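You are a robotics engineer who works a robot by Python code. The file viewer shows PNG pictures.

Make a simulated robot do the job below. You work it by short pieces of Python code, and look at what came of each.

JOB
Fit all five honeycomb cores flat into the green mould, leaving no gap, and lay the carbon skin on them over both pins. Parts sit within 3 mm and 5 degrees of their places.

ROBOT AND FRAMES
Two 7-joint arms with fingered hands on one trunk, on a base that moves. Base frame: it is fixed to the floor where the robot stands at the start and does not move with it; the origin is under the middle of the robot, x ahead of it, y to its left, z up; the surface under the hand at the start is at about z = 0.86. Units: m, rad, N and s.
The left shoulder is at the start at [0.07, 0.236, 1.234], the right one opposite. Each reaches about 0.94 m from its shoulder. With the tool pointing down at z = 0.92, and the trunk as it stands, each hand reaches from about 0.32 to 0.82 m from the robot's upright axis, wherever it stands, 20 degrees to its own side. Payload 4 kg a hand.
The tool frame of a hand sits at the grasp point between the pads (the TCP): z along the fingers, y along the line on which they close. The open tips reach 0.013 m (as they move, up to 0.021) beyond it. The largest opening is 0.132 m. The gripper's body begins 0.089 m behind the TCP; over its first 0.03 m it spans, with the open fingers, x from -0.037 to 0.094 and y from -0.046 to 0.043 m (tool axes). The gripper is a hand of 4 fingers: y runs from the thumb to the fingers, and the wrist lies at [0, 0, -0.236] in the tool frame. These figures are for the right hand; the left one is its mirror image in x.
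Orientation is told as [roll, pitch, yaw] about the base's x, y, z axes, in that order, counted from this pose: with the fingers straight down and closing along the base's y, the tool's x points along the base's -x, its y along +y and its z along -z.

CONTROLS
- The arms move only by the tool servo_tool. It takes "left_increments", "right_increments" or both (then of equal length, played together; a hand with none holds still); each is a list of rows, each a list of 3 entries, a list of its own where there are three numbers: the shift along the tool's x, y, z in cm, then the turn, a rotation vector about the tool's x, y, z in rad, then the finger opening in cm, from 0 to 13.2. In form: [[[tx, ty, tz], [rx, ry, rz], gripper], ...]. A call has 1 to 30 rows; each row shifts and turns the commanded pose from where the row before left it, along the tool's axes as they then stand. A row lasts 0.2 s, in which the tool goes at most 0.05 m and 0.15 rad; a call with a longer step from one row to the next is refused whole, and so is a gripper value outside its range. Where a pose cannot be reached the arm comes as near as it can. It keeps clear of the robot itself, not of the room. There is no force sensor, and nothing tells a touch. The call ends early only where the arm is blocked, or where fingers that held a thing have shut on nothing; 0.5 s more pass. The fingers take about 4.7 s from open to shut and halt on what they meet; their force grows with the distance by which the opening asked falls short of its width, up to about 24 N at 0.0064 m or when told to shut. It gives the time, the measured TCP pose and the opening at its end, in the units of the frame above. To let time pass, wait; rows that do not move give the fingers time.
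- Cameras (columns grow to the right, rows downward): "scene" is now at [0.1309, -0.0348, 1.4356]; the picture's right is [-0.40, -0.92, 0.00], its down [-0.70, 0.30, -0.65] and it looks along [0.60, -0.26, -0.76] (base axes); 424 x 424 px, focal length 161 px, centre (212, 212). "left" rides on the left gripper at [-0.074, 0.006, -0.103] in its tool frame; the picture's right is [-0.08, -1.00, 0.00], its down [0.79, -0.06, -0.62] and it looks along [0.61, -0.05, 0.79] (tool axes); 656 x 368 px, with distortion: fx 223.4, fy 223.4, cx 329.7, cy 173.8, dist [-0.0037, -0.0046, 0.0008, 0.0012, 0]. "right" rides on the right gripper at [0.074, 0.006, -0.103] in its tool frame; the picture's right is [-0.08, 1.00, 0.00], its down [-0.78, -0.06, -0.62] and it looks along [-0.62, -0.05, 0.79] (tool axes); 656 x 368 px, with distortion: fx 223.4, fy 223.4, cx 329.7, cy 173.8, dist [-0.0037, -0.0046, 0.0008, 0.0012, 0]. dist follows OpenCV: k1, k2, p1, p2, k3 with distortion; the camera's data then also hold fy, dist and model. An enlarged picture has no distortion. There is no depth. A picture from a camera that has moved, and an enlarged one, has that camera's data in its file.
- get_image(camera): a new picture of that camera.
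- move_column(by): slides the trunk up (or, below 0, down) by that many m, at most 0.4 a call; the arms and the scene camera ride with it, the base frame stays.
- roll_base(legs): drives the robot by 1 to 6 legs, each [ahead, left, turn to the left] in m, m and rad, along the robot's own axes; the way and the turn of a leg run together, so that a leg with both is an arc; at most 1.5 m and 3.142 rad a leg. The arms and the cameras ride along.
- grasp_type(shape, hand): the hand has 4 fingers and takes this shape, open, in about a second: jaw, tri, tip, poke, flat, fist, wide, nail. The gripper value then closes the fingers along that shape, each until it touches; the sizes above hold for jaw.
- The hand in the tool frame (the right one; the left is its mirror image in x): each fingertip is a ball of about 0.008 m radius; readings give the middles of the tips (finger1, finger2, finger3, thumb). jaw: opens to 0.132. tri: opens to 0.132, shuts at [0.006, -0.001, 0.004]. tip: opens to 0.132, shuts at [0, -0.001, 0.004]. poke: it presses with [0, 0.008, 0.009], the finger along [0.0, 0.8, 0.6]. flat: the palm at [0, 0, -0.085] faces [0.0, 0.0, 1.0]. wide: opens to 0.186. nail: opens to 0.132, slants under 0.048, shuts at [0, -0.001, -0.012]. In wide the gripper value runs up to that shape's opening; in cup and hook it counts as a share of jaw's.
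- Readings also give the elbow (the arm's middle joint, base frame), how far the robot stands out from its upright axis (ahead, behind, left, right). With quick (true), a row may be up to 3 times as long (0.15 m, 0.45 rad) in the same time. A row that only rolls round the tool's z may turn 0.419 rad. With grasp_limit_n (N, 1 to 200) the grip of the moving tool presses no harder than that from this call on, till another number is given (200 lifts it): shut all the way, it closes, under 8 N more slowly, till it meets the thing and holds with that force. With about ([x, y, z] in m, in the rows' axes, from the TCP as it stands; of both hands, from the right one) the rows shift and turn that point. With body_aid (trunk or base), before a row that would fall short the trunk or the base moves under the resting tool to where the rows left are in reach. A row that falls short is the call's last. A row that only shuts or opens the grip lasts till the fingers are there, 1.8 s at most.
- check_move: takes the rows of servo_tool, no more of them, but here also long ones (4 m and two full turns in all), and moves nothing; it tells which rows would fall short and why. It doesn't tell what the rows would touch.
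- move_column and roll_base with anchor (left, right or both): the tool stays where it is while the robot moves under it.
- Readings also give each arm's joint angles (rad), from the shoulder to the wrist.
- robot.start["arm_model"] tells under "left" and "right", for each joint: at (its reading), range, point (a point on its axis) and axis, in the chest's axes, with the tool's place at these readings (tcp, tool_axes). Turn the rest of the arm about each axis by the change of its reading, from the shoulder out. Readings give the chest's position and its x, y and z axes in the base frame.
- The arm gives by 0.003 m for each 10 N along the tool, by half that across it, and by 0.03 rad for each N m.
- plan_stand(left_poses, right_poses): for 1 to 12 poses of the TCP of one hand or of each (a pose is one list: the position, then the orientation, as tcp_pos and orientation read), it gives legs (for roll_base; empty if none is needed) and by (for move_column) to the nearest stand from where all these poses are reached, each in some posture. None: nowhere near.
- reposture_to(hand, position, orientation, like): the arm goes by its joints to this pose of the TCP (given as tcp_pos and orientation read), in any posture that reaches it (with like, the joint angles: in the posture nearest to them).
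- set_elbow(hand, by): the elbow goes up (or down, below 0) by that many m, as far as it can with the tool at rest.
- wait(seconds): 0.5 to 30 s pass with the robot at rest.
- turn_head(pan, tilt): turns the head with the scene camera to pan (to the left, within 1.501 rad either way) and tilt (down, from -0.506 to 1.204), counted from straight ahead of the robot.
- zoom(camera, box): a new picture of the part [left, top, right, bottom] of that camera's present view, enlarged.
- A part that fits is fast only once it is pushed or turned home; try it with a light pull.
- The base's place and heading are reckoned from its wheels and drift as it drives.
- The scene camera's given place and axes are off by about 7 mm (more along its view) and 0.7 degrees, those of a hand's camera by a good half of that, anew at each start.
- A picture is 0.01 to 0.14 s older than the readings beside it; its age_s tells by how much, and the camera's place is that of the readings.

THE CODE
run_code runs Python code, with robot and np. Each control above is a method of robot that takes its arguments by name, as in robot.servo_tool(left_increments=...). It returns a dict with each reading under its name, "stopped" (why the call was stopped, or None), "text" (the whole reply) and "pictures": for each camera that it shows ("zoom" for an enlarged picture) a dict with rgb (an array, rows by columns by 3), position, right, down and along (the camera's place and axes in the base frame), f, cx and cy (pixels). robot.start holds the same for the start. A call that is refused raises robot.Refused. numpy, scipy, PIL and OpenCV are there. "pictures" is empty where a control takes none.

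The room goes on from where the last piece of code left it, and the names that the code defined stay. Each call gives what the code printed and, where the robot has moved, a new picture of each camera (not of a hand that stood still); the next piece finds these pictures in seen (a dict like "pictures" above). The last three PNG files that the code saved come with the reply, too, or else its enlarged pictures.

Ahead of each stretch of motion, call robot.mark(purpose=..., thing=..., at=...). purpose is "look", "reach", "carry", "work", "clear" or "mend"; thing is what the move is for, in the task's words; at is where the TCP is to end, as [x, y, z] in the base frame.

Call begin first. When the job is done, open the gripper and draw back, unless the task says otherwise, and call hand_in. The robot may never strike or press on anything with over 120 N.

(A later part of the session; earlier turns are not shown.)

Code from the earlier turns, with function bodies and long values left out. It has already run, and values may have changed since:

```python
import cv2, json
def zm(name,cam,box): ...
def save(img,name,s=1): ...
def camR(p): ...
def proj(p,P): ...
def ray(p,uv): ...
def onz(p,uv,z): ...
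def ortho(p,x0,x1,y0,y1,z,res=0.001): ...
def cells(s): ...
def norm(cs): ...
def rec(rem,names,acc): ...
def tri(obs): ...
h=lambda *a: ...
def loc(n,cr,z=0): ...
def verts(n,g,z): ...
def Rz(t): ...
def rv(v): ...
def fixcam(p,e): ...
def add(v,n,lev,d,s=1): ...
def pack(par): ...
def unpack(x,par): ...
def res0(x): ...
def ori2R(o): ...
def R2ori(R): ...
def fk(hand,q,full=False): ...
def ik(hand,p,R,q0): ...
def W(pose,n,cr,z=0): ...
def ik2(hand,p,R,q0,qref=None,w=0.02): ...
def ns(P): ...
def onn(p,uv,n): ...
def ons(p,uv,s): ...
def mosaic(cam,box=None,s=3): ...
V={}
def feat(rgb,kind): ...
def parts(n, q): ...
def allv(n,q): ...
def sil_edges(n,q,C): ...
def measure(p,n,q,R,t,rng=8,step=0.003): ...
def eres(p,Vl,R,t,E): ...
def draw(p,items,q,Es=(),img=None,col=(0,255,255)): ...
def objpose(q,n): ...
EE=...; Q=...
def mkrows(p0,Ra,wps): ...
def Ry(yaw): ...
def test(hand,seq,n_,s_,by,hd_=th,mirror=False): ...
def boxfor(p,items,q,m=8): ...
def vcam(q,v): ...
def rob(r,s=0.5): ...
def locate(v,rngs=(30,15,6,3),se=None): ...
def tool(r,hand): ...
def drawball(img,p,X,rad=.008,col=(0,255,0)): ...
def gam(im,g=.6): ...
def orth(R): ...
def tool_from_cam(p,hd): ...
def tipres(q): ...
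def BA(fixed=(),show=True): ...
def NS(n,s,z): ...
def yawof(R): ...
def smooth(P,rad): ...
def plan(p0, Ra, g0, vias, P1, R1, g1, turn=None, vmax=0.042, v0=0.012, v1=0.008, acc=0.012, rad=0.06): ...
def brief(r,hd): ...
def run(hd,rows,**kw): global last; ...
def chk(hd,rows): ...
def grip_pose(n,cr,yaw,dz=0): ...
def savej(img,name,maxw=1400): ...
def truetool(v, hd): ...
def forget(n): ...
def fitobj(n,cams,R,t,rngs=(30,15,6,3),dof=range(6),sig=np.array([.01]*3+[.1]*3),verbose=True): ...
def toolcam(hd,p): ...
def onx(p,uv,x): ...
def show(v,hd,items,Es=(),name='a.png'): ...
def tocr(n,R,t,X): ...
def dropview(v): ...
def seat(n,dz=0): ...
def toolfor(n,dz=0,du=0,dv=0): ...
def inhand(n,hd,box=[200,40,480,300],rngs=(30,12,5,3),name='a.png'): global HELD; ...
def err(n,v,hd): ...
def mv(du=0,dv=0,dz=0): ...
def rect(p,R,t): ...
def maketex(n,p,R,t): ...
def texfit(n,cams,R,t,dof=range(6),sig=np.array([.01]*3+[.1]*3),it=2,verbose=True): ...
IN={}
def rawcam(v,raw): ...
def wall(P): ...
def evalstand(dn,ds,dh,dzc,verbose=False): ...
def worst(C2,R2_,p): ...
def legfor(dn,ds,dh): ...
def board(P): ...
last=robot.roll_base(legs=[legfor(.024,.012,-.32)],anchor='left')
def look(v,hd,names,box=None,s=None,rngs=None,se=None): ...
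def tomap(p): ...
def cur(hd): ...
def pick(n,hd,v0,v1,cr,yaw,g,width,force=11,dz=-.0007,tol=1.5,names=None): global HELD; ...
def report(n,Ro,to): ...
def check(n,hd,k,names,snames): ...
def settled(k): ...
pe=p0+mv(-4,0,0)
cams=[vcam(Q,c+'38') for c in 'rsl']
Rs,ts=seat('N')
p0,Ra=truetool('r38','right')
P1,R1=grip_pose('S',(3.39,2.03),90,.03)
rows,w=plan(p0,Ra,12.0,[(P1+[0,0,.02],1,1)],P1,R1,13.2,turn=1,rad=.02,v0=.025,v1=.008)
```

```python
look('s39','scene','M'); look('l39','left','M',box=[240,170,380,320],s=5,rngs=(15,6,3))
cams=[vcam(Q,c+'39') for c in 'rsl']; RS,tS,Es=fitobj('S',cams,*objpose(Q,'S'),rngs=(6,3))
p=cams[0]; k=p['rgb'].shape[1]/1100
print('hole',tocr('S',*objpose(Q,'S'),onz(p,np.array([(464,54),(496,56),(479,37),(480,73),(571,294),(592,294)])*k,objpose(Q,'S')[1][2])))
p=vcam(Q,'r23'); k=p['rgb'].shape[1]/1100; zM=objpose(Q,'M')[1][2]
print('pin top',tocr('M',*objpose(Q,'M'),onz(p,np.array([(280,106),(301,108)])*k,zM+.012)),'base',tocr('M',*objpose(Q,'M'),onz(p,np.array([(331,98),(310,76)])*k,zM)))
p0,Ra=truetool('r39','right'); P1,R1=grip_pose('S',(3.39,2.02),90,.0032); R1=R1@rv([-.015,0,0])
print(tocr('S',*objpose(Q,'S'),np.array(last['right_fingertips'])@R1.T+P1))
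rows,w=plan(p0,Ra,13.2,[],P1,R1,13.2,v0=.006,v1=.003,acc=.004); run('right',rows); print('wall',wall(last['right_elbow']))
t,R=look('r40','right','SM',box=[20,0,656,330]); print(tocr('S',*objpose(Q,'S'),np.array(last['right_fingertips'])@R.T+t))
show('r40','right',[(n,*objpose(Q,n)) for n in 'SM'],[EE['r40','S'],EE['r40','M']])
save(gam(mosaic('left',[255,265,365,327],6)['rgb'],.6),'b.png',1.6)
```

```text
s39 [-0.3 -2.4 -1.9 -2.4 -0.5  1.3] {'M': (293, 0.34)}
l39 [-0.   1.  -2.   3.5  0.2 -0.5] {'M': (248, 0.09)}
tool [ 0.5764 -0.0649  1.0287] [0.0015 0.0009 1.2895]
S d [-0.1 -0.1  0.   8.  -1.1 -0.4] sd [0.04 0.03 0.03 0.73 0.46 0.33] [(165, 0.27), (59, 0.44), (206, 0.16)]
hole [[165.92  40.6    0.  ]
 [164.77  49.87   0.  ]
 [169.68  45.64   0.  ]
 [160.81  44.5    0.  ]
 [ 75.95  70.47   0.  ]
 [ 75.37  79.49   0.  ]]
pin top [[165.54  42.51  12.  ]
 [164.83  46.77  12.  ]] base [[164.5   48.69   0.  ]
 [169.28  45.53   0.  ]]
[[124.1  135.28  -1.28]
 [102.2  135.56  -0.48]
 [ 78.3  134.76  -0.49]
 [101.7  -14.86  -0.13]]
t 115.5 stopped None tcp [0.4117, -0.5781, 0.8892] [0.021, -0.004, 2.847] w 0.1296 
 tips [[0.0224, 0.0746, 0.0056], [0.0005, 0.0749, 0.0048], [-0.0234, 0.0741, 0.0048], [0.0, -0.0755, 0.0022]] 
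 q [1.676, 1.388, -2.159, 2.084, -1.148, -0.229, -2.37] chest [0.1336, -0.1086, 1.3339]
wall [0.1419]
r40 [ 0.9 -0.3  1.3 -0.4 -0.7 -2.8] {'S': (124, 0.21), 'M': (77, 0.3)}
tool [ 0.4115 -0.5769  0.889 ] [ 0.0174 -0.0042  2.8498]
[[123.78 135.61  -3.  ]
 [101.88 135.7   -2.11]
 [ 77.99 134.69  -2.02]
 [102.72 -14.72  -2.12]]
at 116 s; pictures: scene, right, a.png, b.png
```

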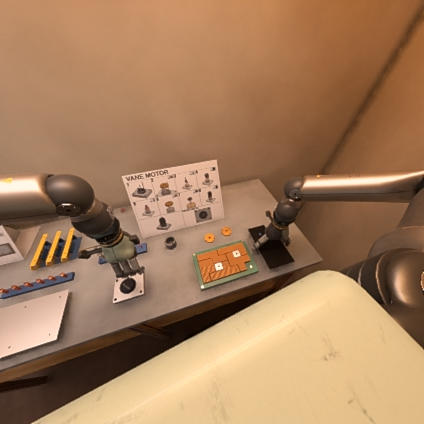

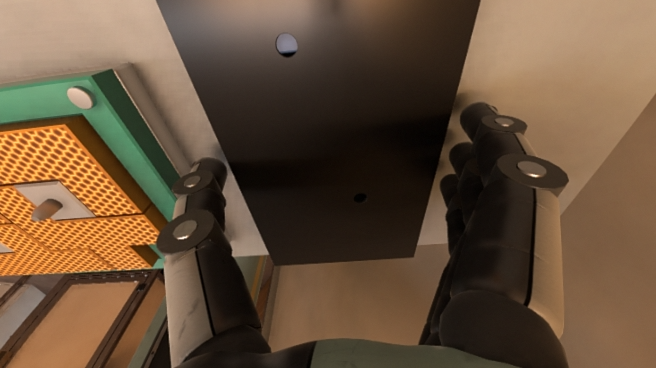

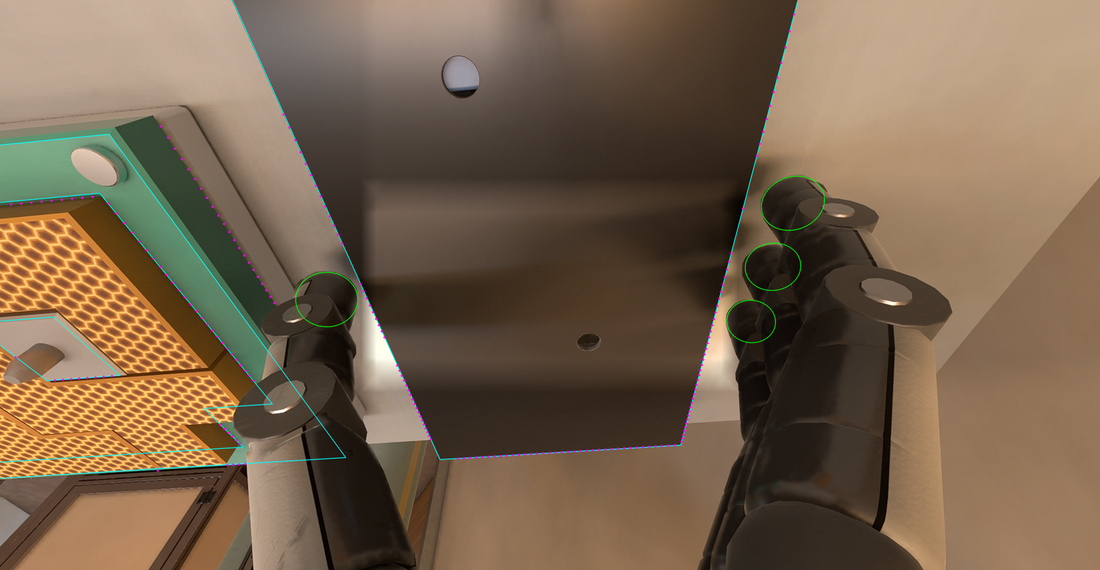

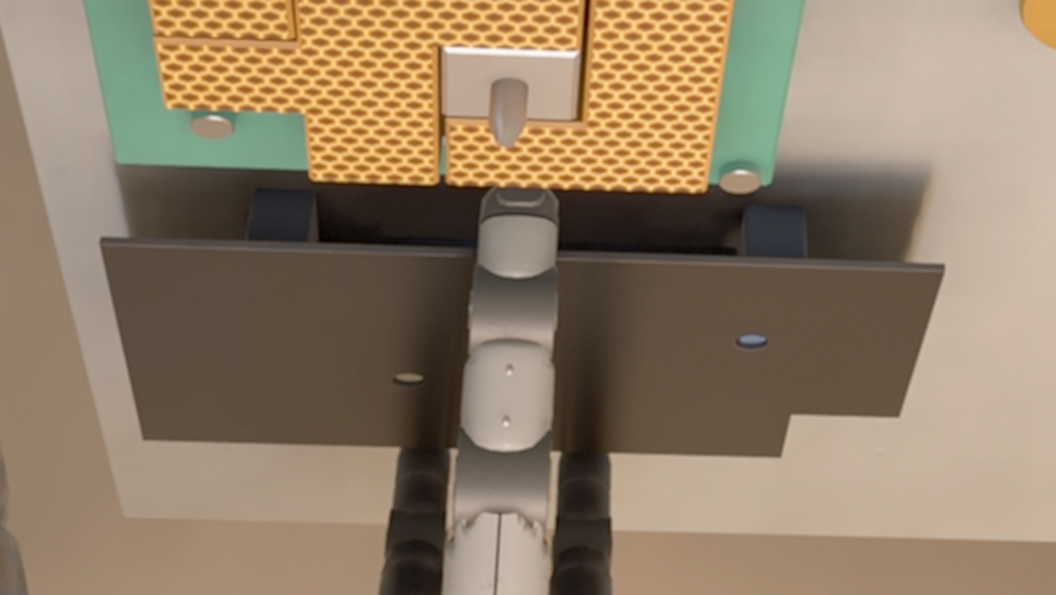

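```python
p0,Ra=truetool('r40','right'); P1=p0+[0,0,.0008]; R1=Rz(.006)@Ra
run('right',mkrows(p0,Ra,[(P1,R1,12.8),(P1,R1,0)]),grasp_limit_n=10)
Ro,to=objpose(Q,'S'); HELD=(R1.T@Ro,R1.T@(to-P1)); forget('S')
def skin(k,rngs=(16,8,4,3)):
    global HELD
    t,R=look('r'+k,'right','M',box=[20,0,656,330]); look('s'+k,'scene','M',box=[175,205,305,300]); look('l'+k,'left','M',box=[240,170,380,340],s=5,rngs=(15,6,3))
    cams=[vcam(Q,c+k) for c in 'rsl']; RS,tS,Es=fitobj('S',cams,R@HELD[0],R@HELD[1]+t,rngs=rngs); HELD=(R.T@RS,R.T@(tS-t))
    print('skin at',tS,'up',RS[:,2],'tips',tocr('S',*HELD,np.array(last['right_fingertips'])).tolist())
    show('r'+k,'right',[('S',RS,tS)],[Es[0],EE['r'+k,'M']]); save(draw(cams[2],[('S',RS,tS)],Q,[Es[2]],img=gam(cams[2]['rgb'],.7)),'b.png'); return RS,tS
RS,tS=skin('41')
assert .108<last['right_grip_width']<.123 and RS[2,2]>.999 and abs(tS[2]-to[2])<.003
robot.mark(purpose='carry',thing='carbon skin',at=toolfor('S',.002)[0].tolist())
p0,Ra=truetool('r41','right'); rows,w=plan(p0,Ra,0,[],p0+NS(0,.004,.035),Ra,0,v0=.005,v1=.01,acc=.005); run('right',rows); print('wall',wall(last['right_elbow']))
RS,tS=skin('42')
```

```text
t 117.2 stopped None tcp [0.4105, -0.5786, 0.8892] [0.022, 0.003, 2.857] w 0.1146 
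 tips [[0.0227, 0.0637, 0.0053], [0.0002, 0.0638, 0.0055], [-0.0228, 0.065, 0.0047], [-0.0003, -0.0689, 0.0043]] 
 q [1.677, 1.395, -2.157, 2.093, -1.147, -0.237, -2.377] chest [0.1335, -0.1088, 1.3339]
r41 [-2.  -2.4 -0.9 -3.6  3.3 -6.6] {'M': (80, 0.21)}
tool [ 0.414  -0.5771  0.8898] [ 0.0177 -0.0011  2.8634]
s41 [-0.1 -2.7 -1.5 -2.8 -0.9  0.6] {'M': (293, 0.28)}
l41 [-0.   0.8 -2.   3.3  0.4 -0.4] {'M': (244, 0.09)}
tool [ 0.5763 -0.0648  1.0287] [0.0013 0.001  1.2895]
S d [-2.3  1.5 -0.4 -3.7 -1.9  5.9] sd [0.05 0.03 0.02 0.64 0.38 0.3 ] [(148, 0.19), (104, 0.42), (189, 0.54)]
skin at [ 0.4148 -0.5758  0.8872] up [-0.0047  0.0048  1.    ] tips [[126.79, 125.48, -2.0], [104.29, 125.39, -2.04], [81.28, 126.38, -1.06], [104.94, -7.31, -2.74]]
t 118.4 stopped None tcp [0.4113, -0.5737, 0.9231] [0.022, 0.003, 2.857] w 0.1137 
 tips [[0.0227, 0.0637, 0.0053], [0.0002, 0.0638, 0.0055], [-0.0228, 0.065, 0.0047], [-0.0003, -0.0689, 0.0043]] 
 q [1.737, 1.429, -2.098, 2.155, -1.264, -0.197, -2.332] chest [0.1334, -0.1087, 1.3339]
wall [0.1308]
r42 [ 1.6  0.5 -0.6  3.  -0.8 -0.4] {'M': (152, 0.09)}
tool [ 0.4117 -0.5741  0.9256] [0.0214 0.0061 2.8582]
s42 [-0.1 -2.2 -1.8 -2.  -1.1  1.2] {'M': (292, 0.33)}
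l42 [ 0.2  0.5 -1.8  2.8 -0.  -0.5] {'M': (248, 0.08)}
tool [ 0.5765 -0.0646  1.0286] [0.0016 0.0016 1.2896]
S d [ 1.6  0.8 -1.3  2.3 12.1 -4.2] sd [0.03 0.02 0.02 0.4  0.33 0.45] [(79, 0.57), (129, 0.51), (254, 0.2)]
skin at [ 0.414  -0.5719  0.9217] up [0.0015 0.0082 1.    ] tips [[125.74, 126.62, -0.52], [103.24, 126.62, -0.84], [80.23, 127.71, -0.15], [103.35, -6.08, -1.38]]
at 118 s; pictures: scene, right, a.png, b.png
```

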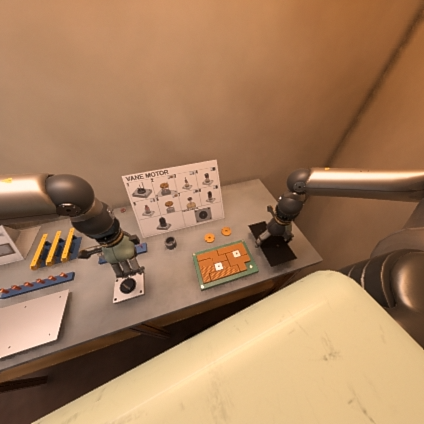

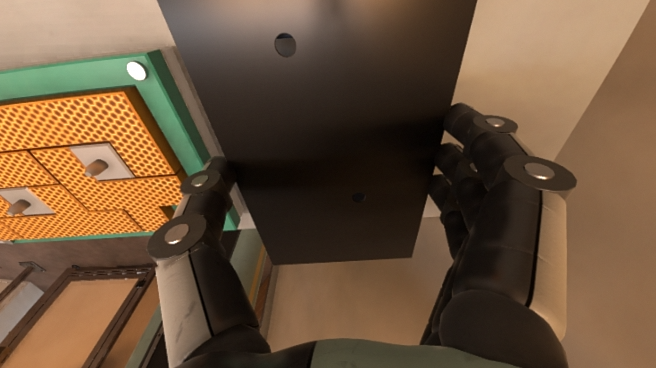

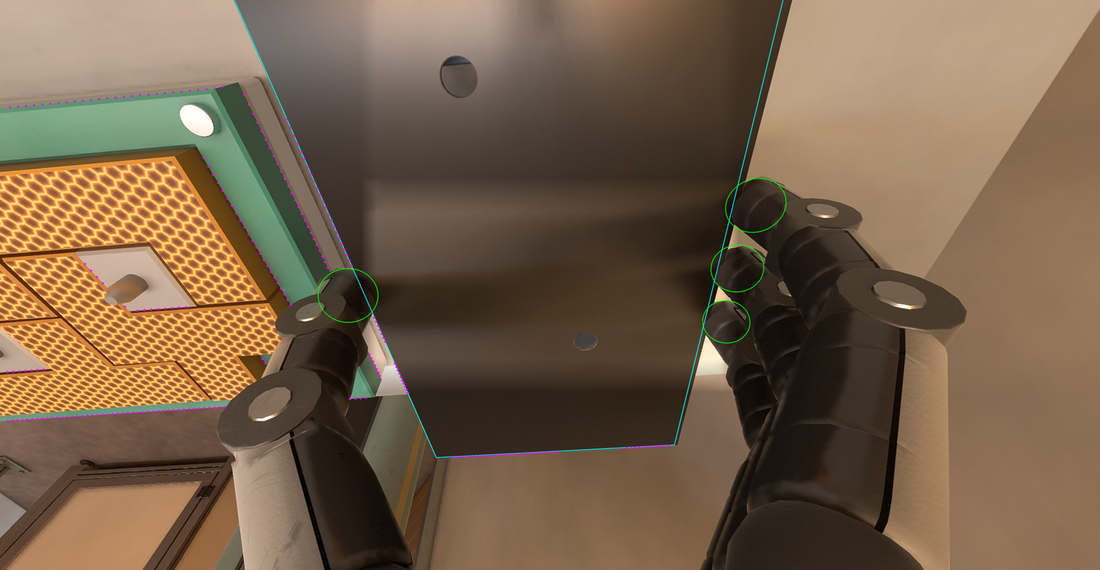

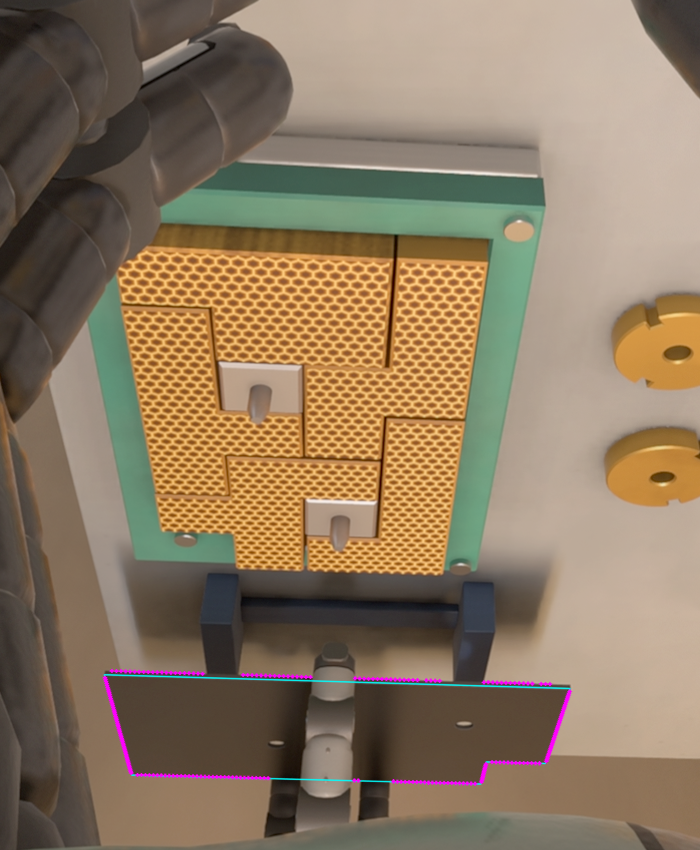

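```python
inhand('S','right',box=[100,0,560,300],rngs=(16,8,4,3),name=None)
p0,Ra=cur('right'); P1,R1=toolfor('S',.021)
rows,w=plan(p0,Ra,0,[(p0+NS(0,.012,.028),.05,1),(P1+[0,0,.028],1,1)],P1,R1,0,turn=-1,rad=.02,v0=.01,v1=.005,vmax=.03,acc=.008)
print(ns(np.array([x[0] for x in w])).round(3).T)
if chk('right',rows):
    run('right',rows); print('wall',wall(last['right_elbow']))
    H1=HELD; RS,tS=skin('43'); report('S',RS,tS); HELD=H1
    t,R=truetool('r43','right'); report('S',R@HELD[0],R@HELD[1]+t)
```

```text
S d [ 1.3  1.1 -1.5  3.2  4.2  1. ] sd [0.1  0.03 0.02 0.79 0.46 0.25] [(170, 0.04)]
tips in part [[124.53, 125.54, -1.96], [102.03, 125.56, -2.18], [79.03, 126.66, -1.39], [102.02, -7.14, -3.15]] up in tool [ 0.0011  0.0163 -0.9999]
[[ 0.556  0.556  0.555  0.553  0.551  0.549  0.548  0.546  0.544  0.543  0.541  0.539  0.538  0.538  0.538]
 [-0.43  -0.42  -0.403 -0.383 -0.362 -0.342 -0.322 -0.302 -0.282 -0.262 -0.242 -0.222 -0.21  -0.209 -0.209]
 [ 0.934  0.948  0.953  0.952  0.952  0.952  0.952  0.951  0.951  0.951  0.951  0.95   0.94   0.927  0.922]]
15 every row is in reach
t 121.8 stopped None tcp [0.4582, -0.3523, 0.921] [0.022, -0.004, 1.291] w 0.1137 
 tips [[0.0227, 0.0637, 0.0053], [0.0002, 0.0638, 0.0055], [-0.0228, 0.065, 0.0047], [-0.0003, -0.0689, 0.0043]] 
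 q [1.628, 0.745, -2.023, 2.248, -1.213, -0.201, -0.005] chest [0.1328, -0.1084, 1.335]
wall [0.3517]
r43 [ 1.1 -1.6 -0.4  0.6  2.9 -1.6] {'M': (19, 0.05)}
tool [ 0.4579 -0.3526  0.9209] [ 0.0232 -0.0013  1.2917]
s43 [ 0.5 -1.1 -0.2 -0.9 -1.3  0. ] {'M': (144, 0.17)}
l43 [-0.4 -0.2 -1.   1.4  1.2 -0.8] {'M': (149, 0.13)}
tool [ 0.5761 -0.0635  1.0286] [-0.0002  0.0034  1.2898]
S d [-0.  -0.   0.1 -1.1 -0.2 -0.6] sd [0.03 0.08 0.02 0.42 0.63 0.23] [(172, 0.05), (57, 2.0), (69, 0.24)]
skin at [ 0.4587 -0.356   0.9187] up [ 0.0058 -0.003   1.    ] tips [[124.52, 125.52, -2.05], [102.02, 125.56, -2.25], [79.01, 126.67, -1.43], [101.92, -7.14, -3.28]]
S: du 0.11..0.97  dv -1.31..0.20  dz 19.35..20.38  yaw 7.2 mrad
S: du 0.03..0.96  dv -1.37..0.25  dz 19.11..20.42  yaw 7.8 mrad
at 122 s; pictures: scene, right, a.png, b.png
```

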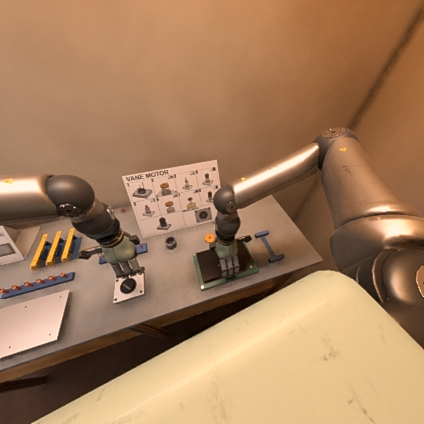

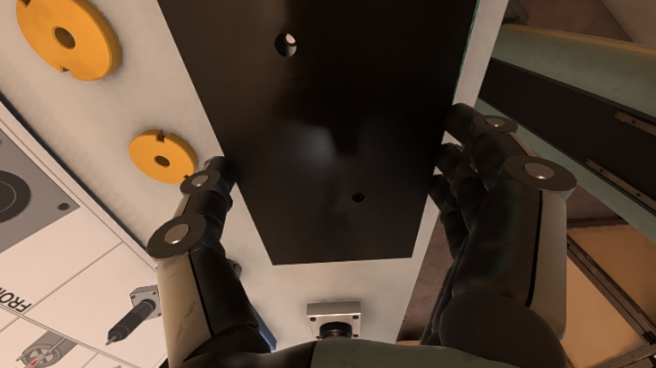

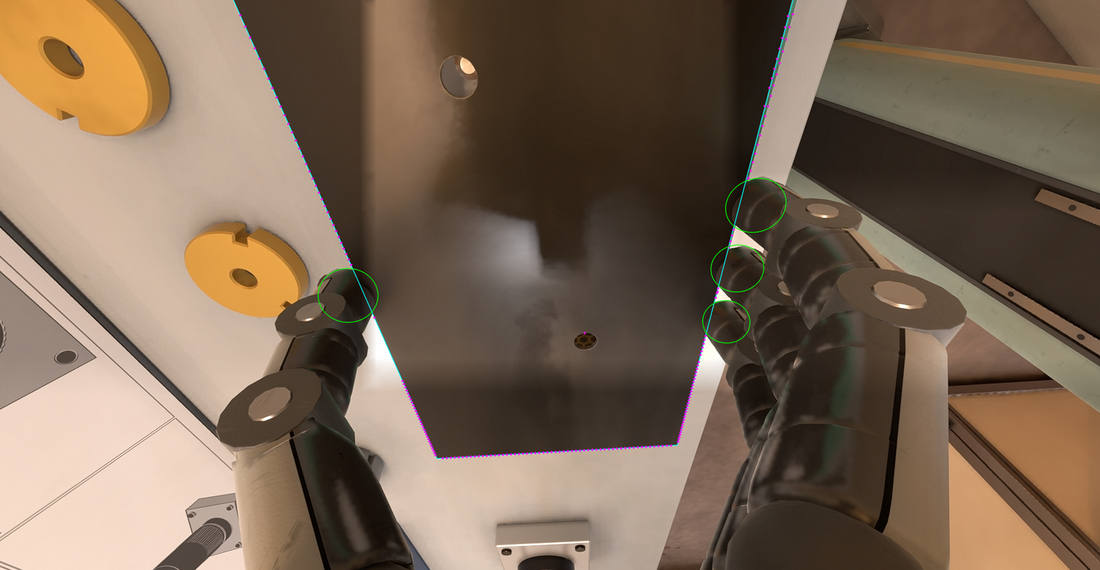

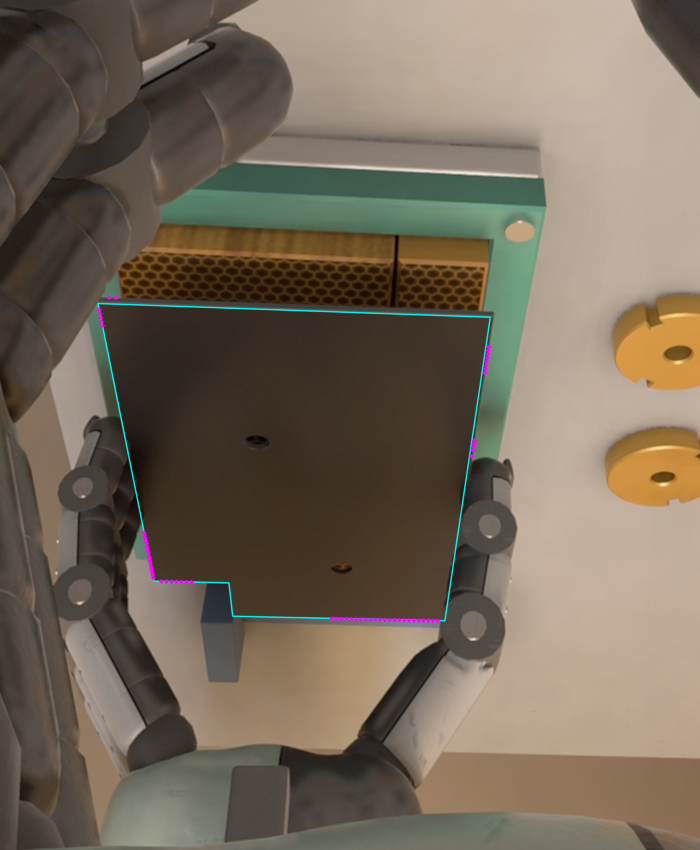

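```python
def skin2(k,RS,tS):
    cams=[vcam(Q,c+k) for c in 'sl']; R2,t2,Es=fitobj('S',cams,RS,tS,rngs=(10,6,4),dof=(0,1,2,5)); report('S',R2,t2)
    for cr in ((2.5,2.5),(5.5,1.5)): print('hole',cr,tocr('M',*objpose(Q,'M'),R2@loc('S',cr)+t2)-[cr[0]*30,cr[1]*30,0])
    im=draw(cams[0],[('S',R2,t2)],Q,[Es[0]],img=gam(cams[0]['rgb'],.6)); save(im[150:520,60:540],'a.png',2.2)
    p=toolcam('right',mosaic('right',[266,25,306,65],6)); g=p['rgb'].astype(float).sum(-1); m=g>.72*g.max(); yy,xx=np.nonzero(m); uv=(xx.mean()+.5,yy.mean()+.5)
    dd=ray(p,uv)[0]@HELD[0]; o=(p['position']-HELD[1])@HELD[0]; zz=objpose(Q,'M')[1][2]+.0122-t2[2]; X=o+dd*(zz-o[2])/dd[2]
    print('pin tip in skin',tocr('S',np.eye(3),np.zeros(3),X)); im=gam(p['rgb'],.5); cv2.circle(im,(int(uv[0]),int(uv[1])),2,(255,0,0),-1)
    a=np.linspace(0,6.3,50); cv2.polylines(im,[((proj(p,(loc('S',(5.5,1.5))+.0045*np.c_[np.cos(a),np.sin(a),0*a])@HELD[0].T+HELD[1])-.5)*16).astype(np.int32)],True,(0,255,255),1,cv2.LINE_AA,4); save(im,'b.png',3)
    return R2,t2
R2,t2=skin2('43',RS,tS)
```

```text
S d [ 1.5  2.8  1.5  0.   0.  -0.5] sd [0.05 0.09 0.07 0.63] [(102, 0.51), (88, 0.1)]
S: du -2.98..-2.18  dv -1.86..-0.47  dz 20.83..21.86  yaw 6.7 mrad
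hole (2.5, 2.5) [[-2.48 -0.97 21.48]]
hole (5.5, 1.5) [[-2.68 -1.57 21.17]]
pin tip in skin [[166.01  45.97  -9.15]]
at 122 s; pictures: a.png, b.png
```

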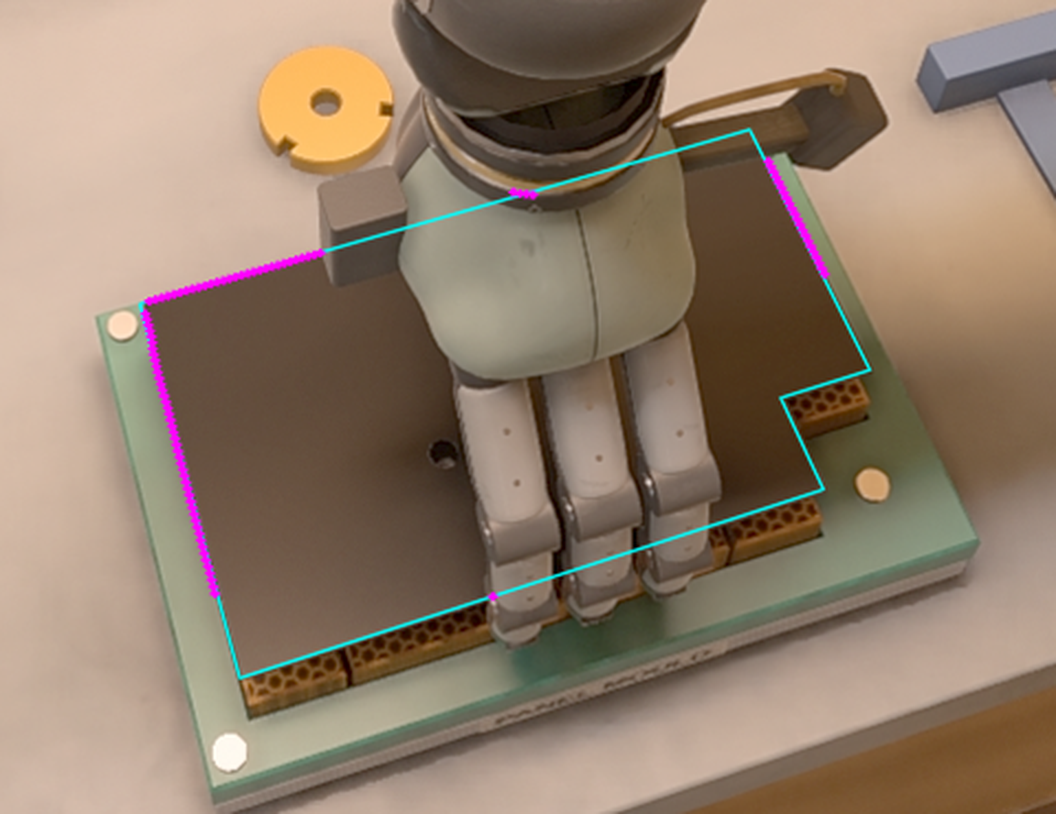

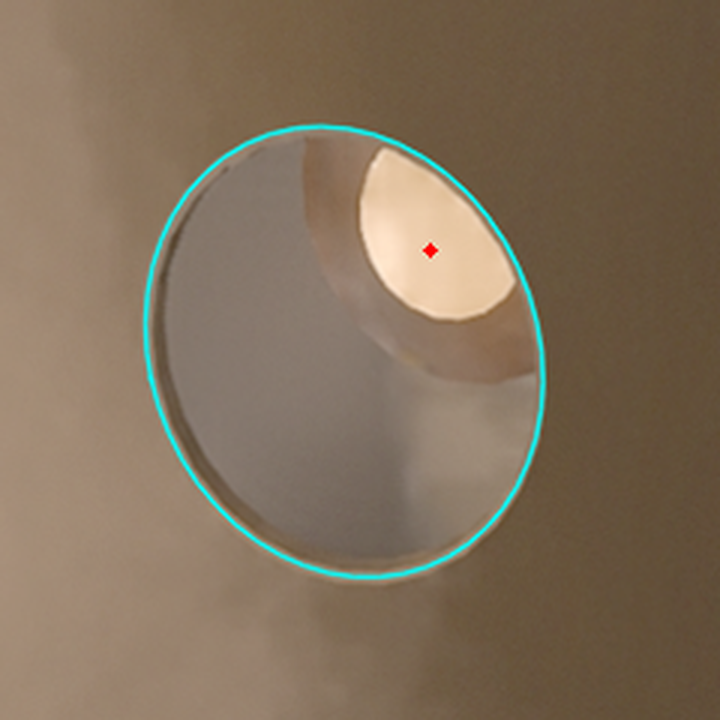

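```python
p0,Ra=truetool('r43','right'); R1=Rz(-.006)@Ra
run('right',mkrows(p0,Ra,[(p0+mv(1.6,1.0,-z),R1,0) for z in (2.6,5.2)]))
def views(k):
    look('s'+k,'scene','M',box=[175,205,305,300]); look('l'+k,'left','M',box=[240,170,380,340],s=5,rngs=(15,6,3))
views('44'); R2,t2=skin2('44',Rz(-.006)@R2,t2+mv(1.6,1.0,-5.2))
```

```text
t 122.5 stopped None tcp [0.4571, -0.3537, 0.9164] [0.023, -0.005, 1.281] w 0.1137 
 tips [[0.0227, 0.0637, 0.0053], [0.0002, 0.0638, 0.0055], [-0.0228, 0.065, 0.0047], [-0.0003, -0.0689, 0.0043]] 
 q [1.616, 0.75, -2.03, 2.244, -1.206, -0.215, -0.007] chest [0.1329, -0.1085, 1.335]
s44 [-0.1 -1.4 -0.7 -1.3 -0.8 -0.6] {'M': (163, 0.13)}
l44 [-0.8 -0.  -1.2  1.8  1.6 -0.8] {'M': (147, 0.13)}
tool [ 0.576  -0.0635  1.0287] [-0.0003  0.0031  1.2902]
S d [-1.1 -1.3 -0.8  0.   0.  -4.3] sd [0.06 0.14 0.09 0.73] [(55, 0.08), (72, 0.07)]
S: du 0.33..0.76  dv 0.13..0.89  dz 14.79..15.83  yaw -3.6 mrad
hole (2.5, 2.5) [[ 0.49  0.4  15.45]]
hole (5.5, 1.5) [[ 0.6   0.73 15.14]]
pin tip in skin [[164.14  44.14  -3.11]]
at 123 s; pictures: scene, right, a.png, b.png
```

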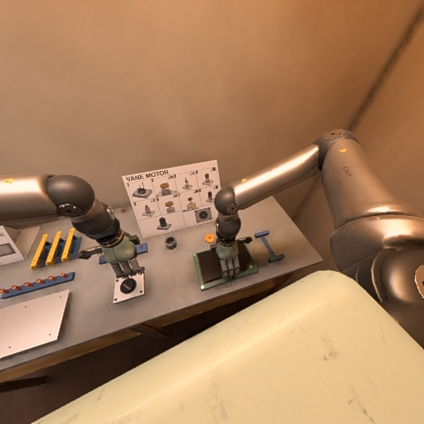

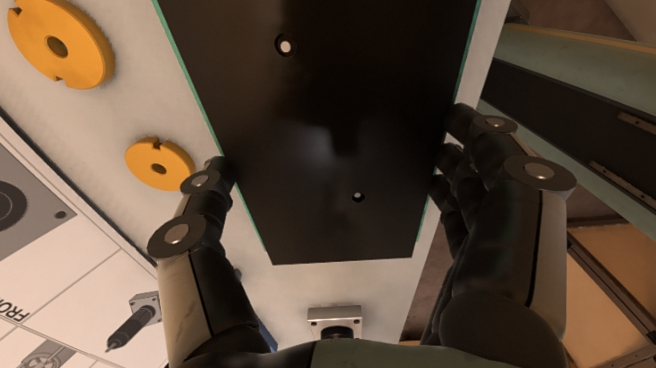

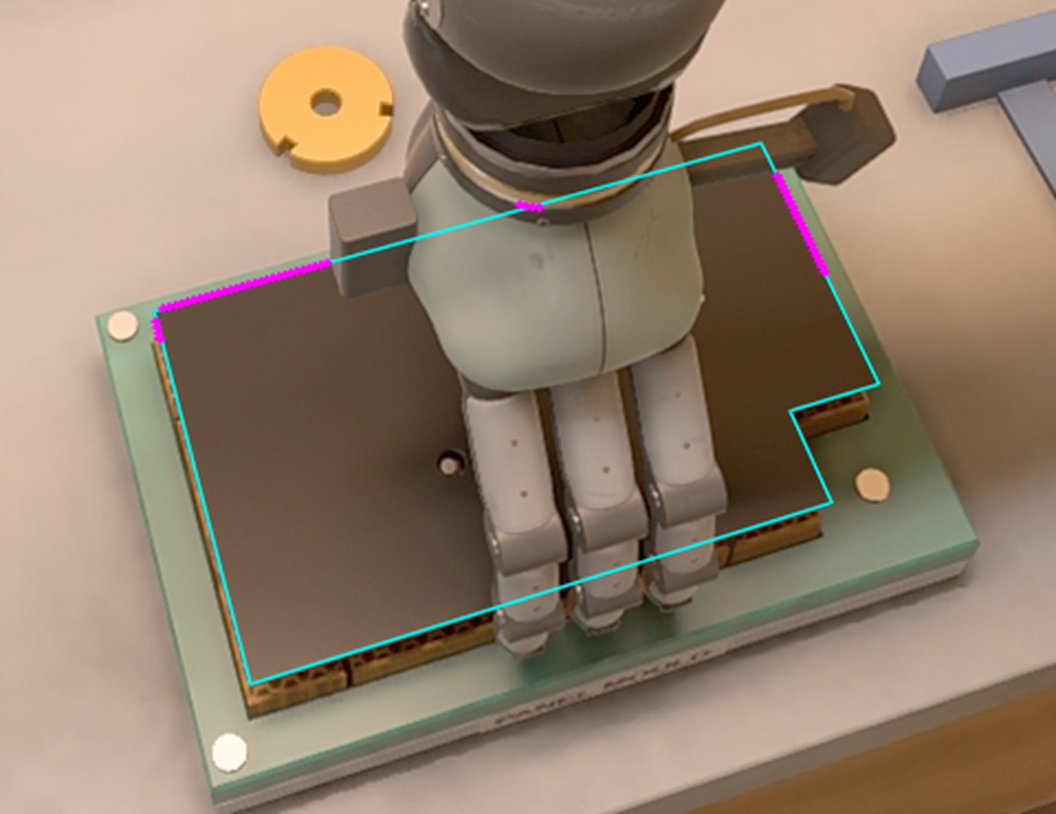

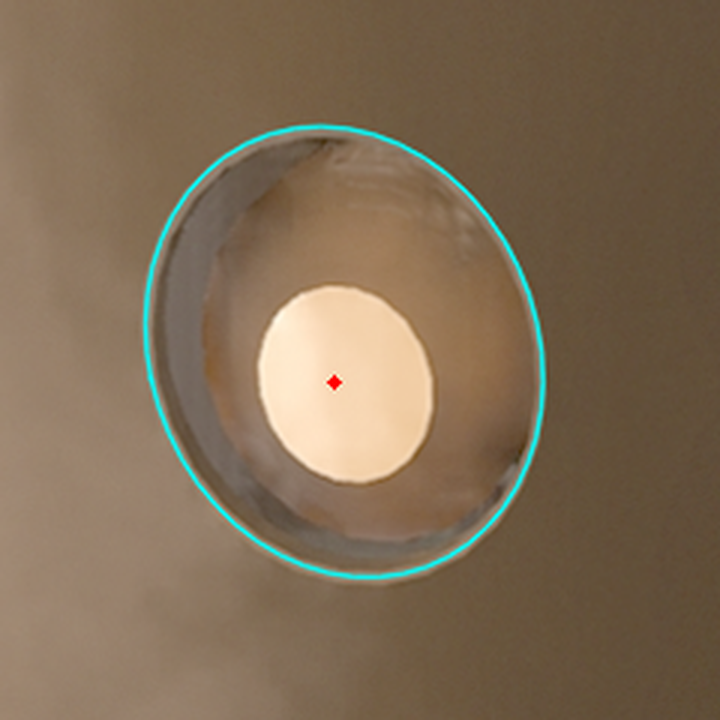

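```python
p0,Ra=cur('right')
run('right',mkrows(p0,Ra,[(p0+mv(-.6,-.5,-z),Ra,0) for z in (2,4.5,7.5,10.5,13)]))
views('45'); R2,t2=skin2('45',R2,t2+mv(-.6,-.5,-13))
save(gam(V['l45']['rgb'],.7)[100:700],'b.png',1.5)
inhand('S','right',box=[100,0,560,300],rngs=(16,8,4,3),name='c.png')
```

```text
t 123.8 stopped None tcp [0.4583, -0.3554, 0.9027] [0.025, -0.005, 1.281] w 0.1137 
 tips [[0.0227, 0.0637, 0.0053], [0.0002, 0.0638, 0.0055], [-0.0228, 0.065, 0.0047], [-0.0003, -0.0689, 0.0043]] 
 q [1.587, 0.744, -2.039, 2.22, -1.187, -0.241, -0.028] chest [0.133, -0.1084, 1.335]
s45 [-0.3 -1.3 -0.9 -1.  -0.4 -0.2] {'M': (181, 0.22)}
l45 [ 0.4  0.1 -0.9  2.  -0.9  0.4] {'M': (147, 0.2)}
tool [ 0.5769 -0.0638  1.0286] [0.0008 0.003  1.2877]
S d [-0.   1.4  0.9  0.   0.   0.2] sd [0.08 0.15 0.12 0.77] [(54, 0.34), (139, 0.29)]
S: du -1.61..-1.19  dv 0.05..0.78  dz 2.70..3.74  yaw -3.5 mrad
hole (2.5, 2.5) [[-1.45  0.31  3.35]]
hole (5.5, 1.5) [[-1.35  0.63  3.04]]
pin tip in skin [[164.66  44.65   8.98]]
S d [ 0.1 -0.1 -0.   0.3  3.2 -0.5] sd [0.09 0.03 0.02 0.75 0.35 0.2 ] [(183, 0.03)]
tips in part [[124.43, 125.65, -2.04], [101.93, 125.65, -2.19], [78.92, 126.75, -1.32], [101.98, -7.05, -3.19]] up in tool [-0.0021  0.0166 -0.9999]
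at 124 s; pictures: scene, right, a.png, b.png, c.png
```

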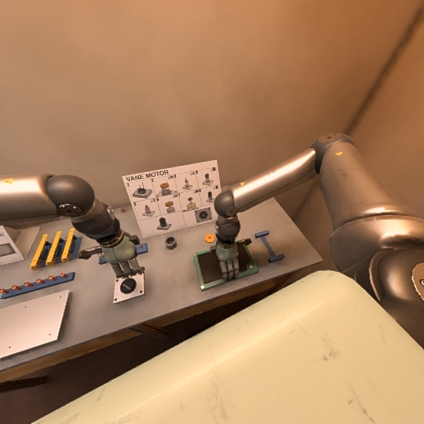

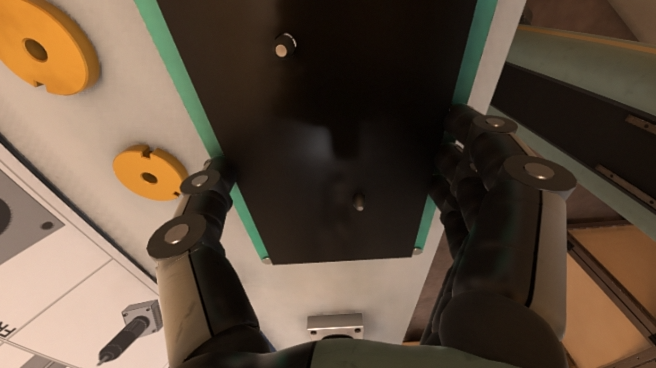

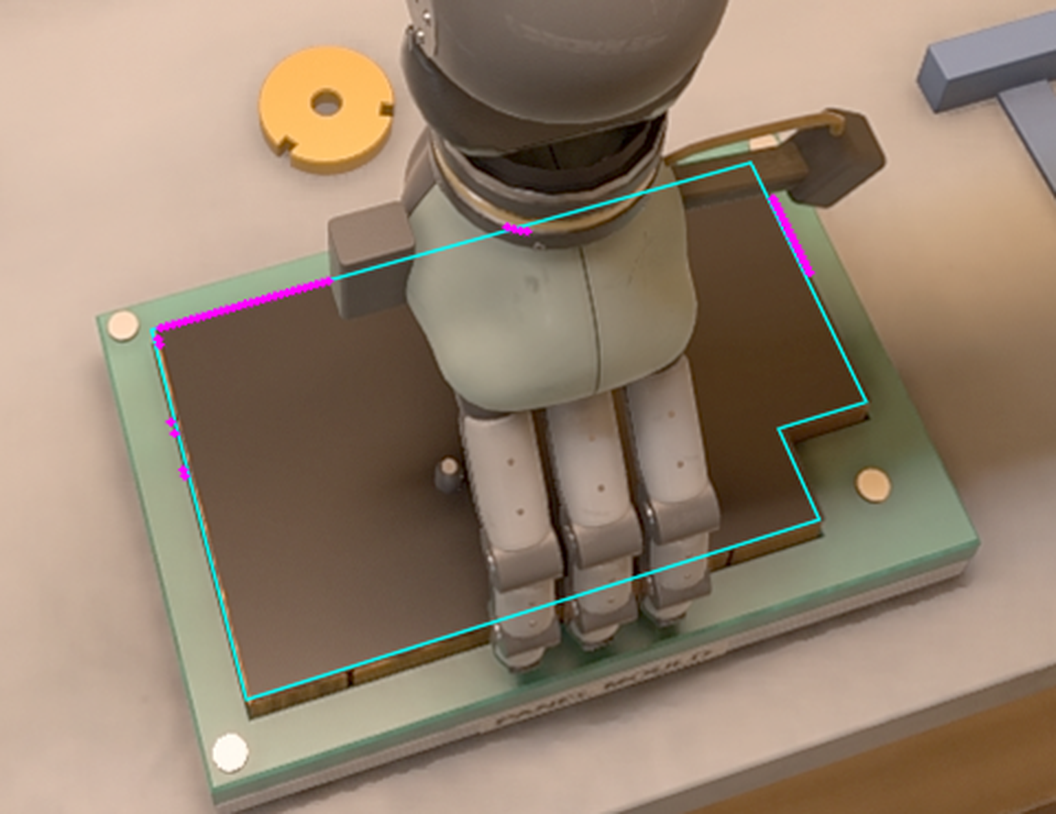

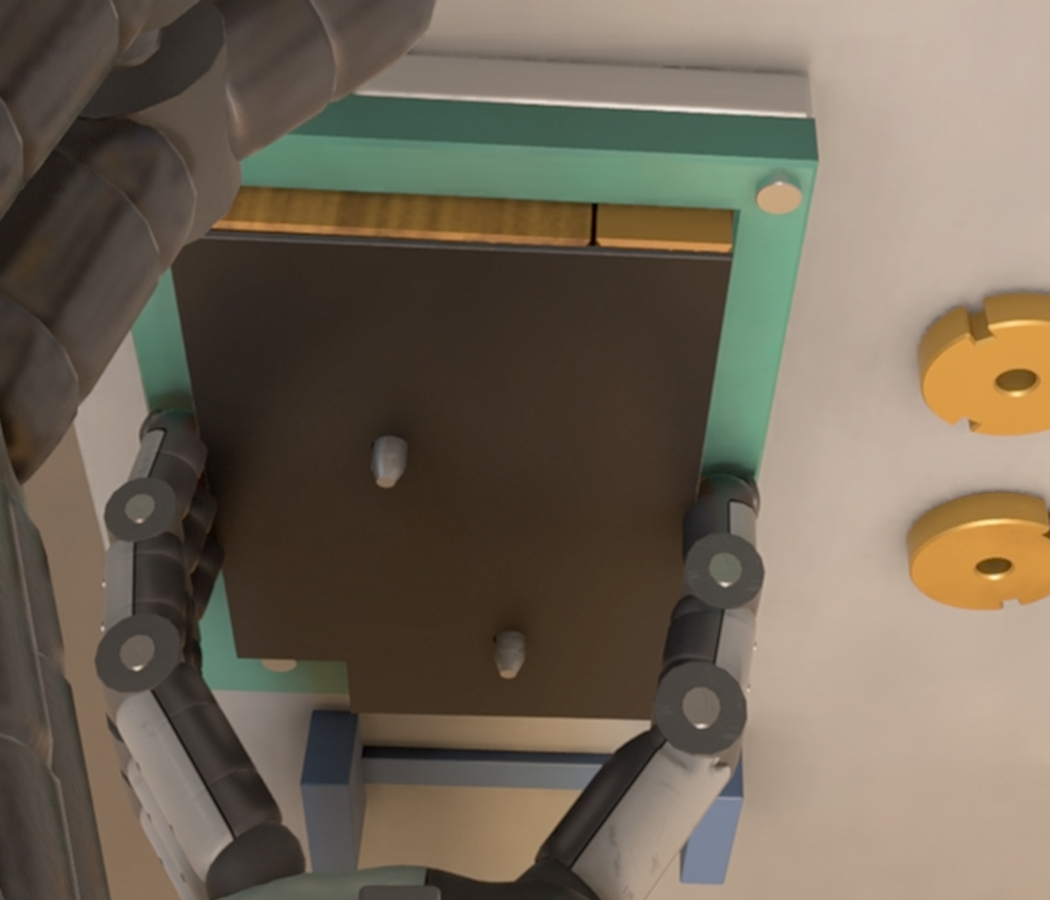

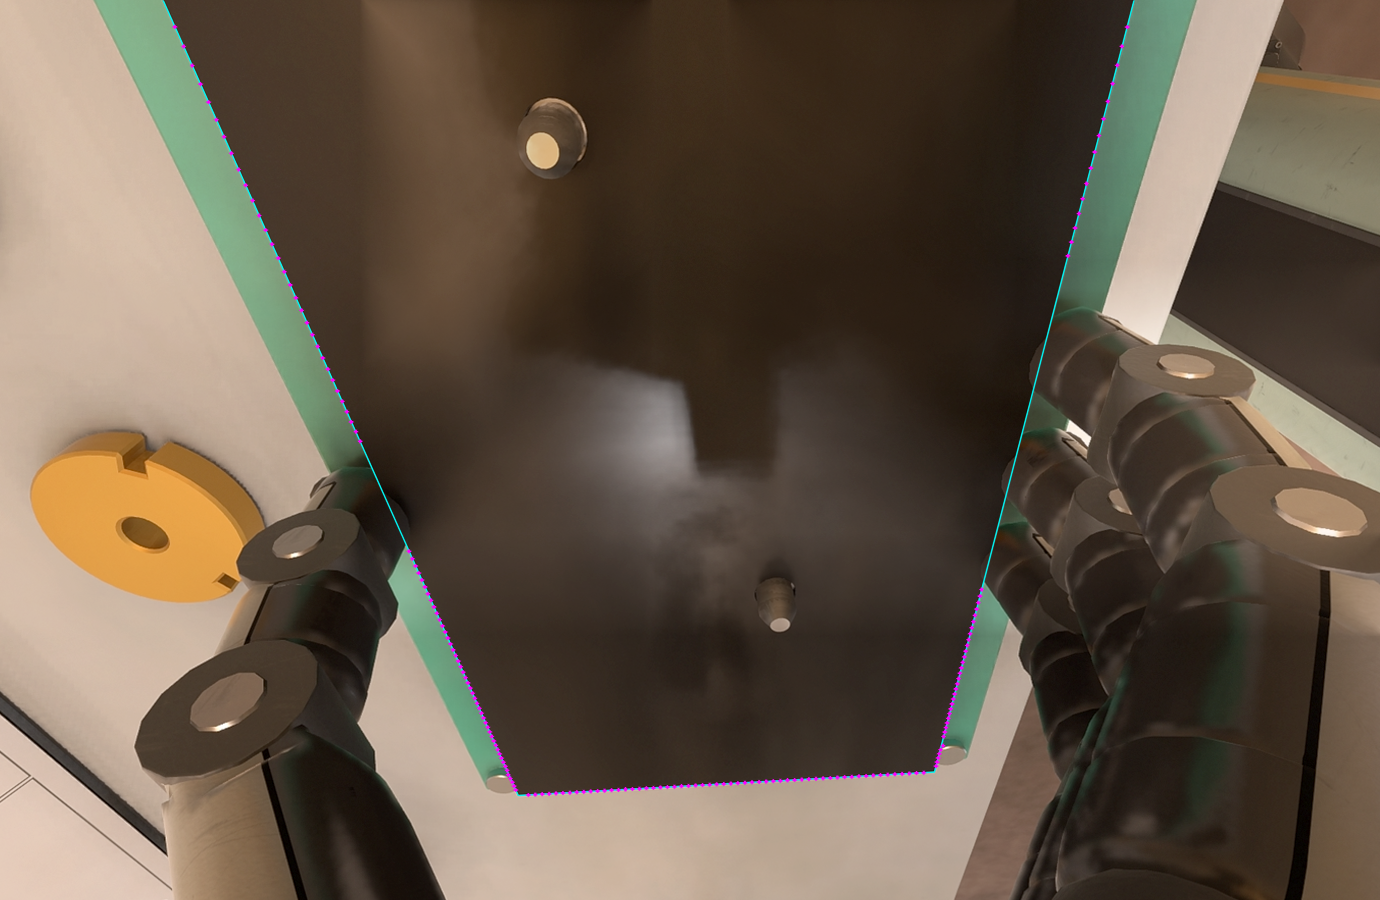

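```python
p0,Ra=cur('right'); P1=NS(.57,-.32,1.03)
robot.mark(purpose='clear',thing='carbon skin',at=P1.tolist())
run('right',mkrows(p0,Ra,[(p0,Ra,13.2)]))
assert last['right_grip_width']>.127
rows,w=plan(p0,Ra,13.2,[(p0+[0,0,.07],0,1)],P1,Ry(yawof(Ra)),13.2,rad=.04,v0=.008,v1=.01,acc=.01)
if chk('right',rows): run('right',rows); print('wall',wall(last['right_elbow']))
look('r46','right','M',box=[20,0,656,330]); views('46'); cams=[vcam(Q,c+'46') for c in 'rsl']
RS,tS,Es=fitobj('S',cams,*seat('S',.002),rngs=(8,4,3)); report('S',RS,tS)
save(gam(mosaic('right',[220,50,460,260],5)['rgb'],.7),'a.png')
save(gam(V['l46']['rgb'],.7)[100:700],'b.png',1.5)
savej(mosaic('scene',[20,185,335,345],5)['rgb'],'c.png')
```

```text
t 125.2 stopped None tcp [0.4584, -0.3556, 0.9031] [0.023, -0.005, 1.281] w 0.1317 
 tips [[0.0232, 0.0743, 0.0048], [0.0001, 0.0735, 0.0061], [-0.0235, 0.0733, 0.0049], [0.0006, -0.0762, 0.0041]] 
 q [1.587, 0.744, -2.039, 2.22, -1.189, -0.241, -0.028] chest [0.1329, -0.1083, 1.335]
8 every row is in reach
t 127.3 stopped None tcp [0.458, -0.4687, 1.0307] [-0.001, 0.004, 1.275] w 0.131 
 tips [[0.0232, 0.0743, 0.0048], [0.0001, 0.0735, 0.0061], [-0.0219, 0.0737, 0.006], [0.0, -0.0751, 0.0037]] 
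 q [2.07, 1.108, -2.129, 2.332, -1.349, 0.079, -0.269] chest [0.1333, -0.1091, 1.3341]
wall [0.2187]
r46 [ 0.1  0.   1.2 -0.7  0.6 -3.2] {'M': (253, 0.14)}
tool [ 0.4576 -0.4663  1.0303] [-0.0023  0.0012  1.2745]
s46 [-1.2 -2.1 -1.  -2.3 -0.1 -1.1] {'M': (261, 0.13)}
l46 [-0.1 -1.5 -1.8  1.5 -0.9 -0.2] {'M': (223, 0.1)}
tool [ 0.576  -0.0643  1.0285] [-0.0001  0.003   1.2897]
S d [ 0.   0.1  0.1 -1.2  1.8 -2.7] sd [0.02 0.03 0.02 0.28 0.64 0.22] [(215, 0.07), (147, 0.09), (291, 0.08)]
S: du -0.25..0.07  dv -0.30..0.26  dz 1.87..2.33  yaw -2.7 mrad
at 127 s; pictures: scene, right, a.png, b.png, c.png
```

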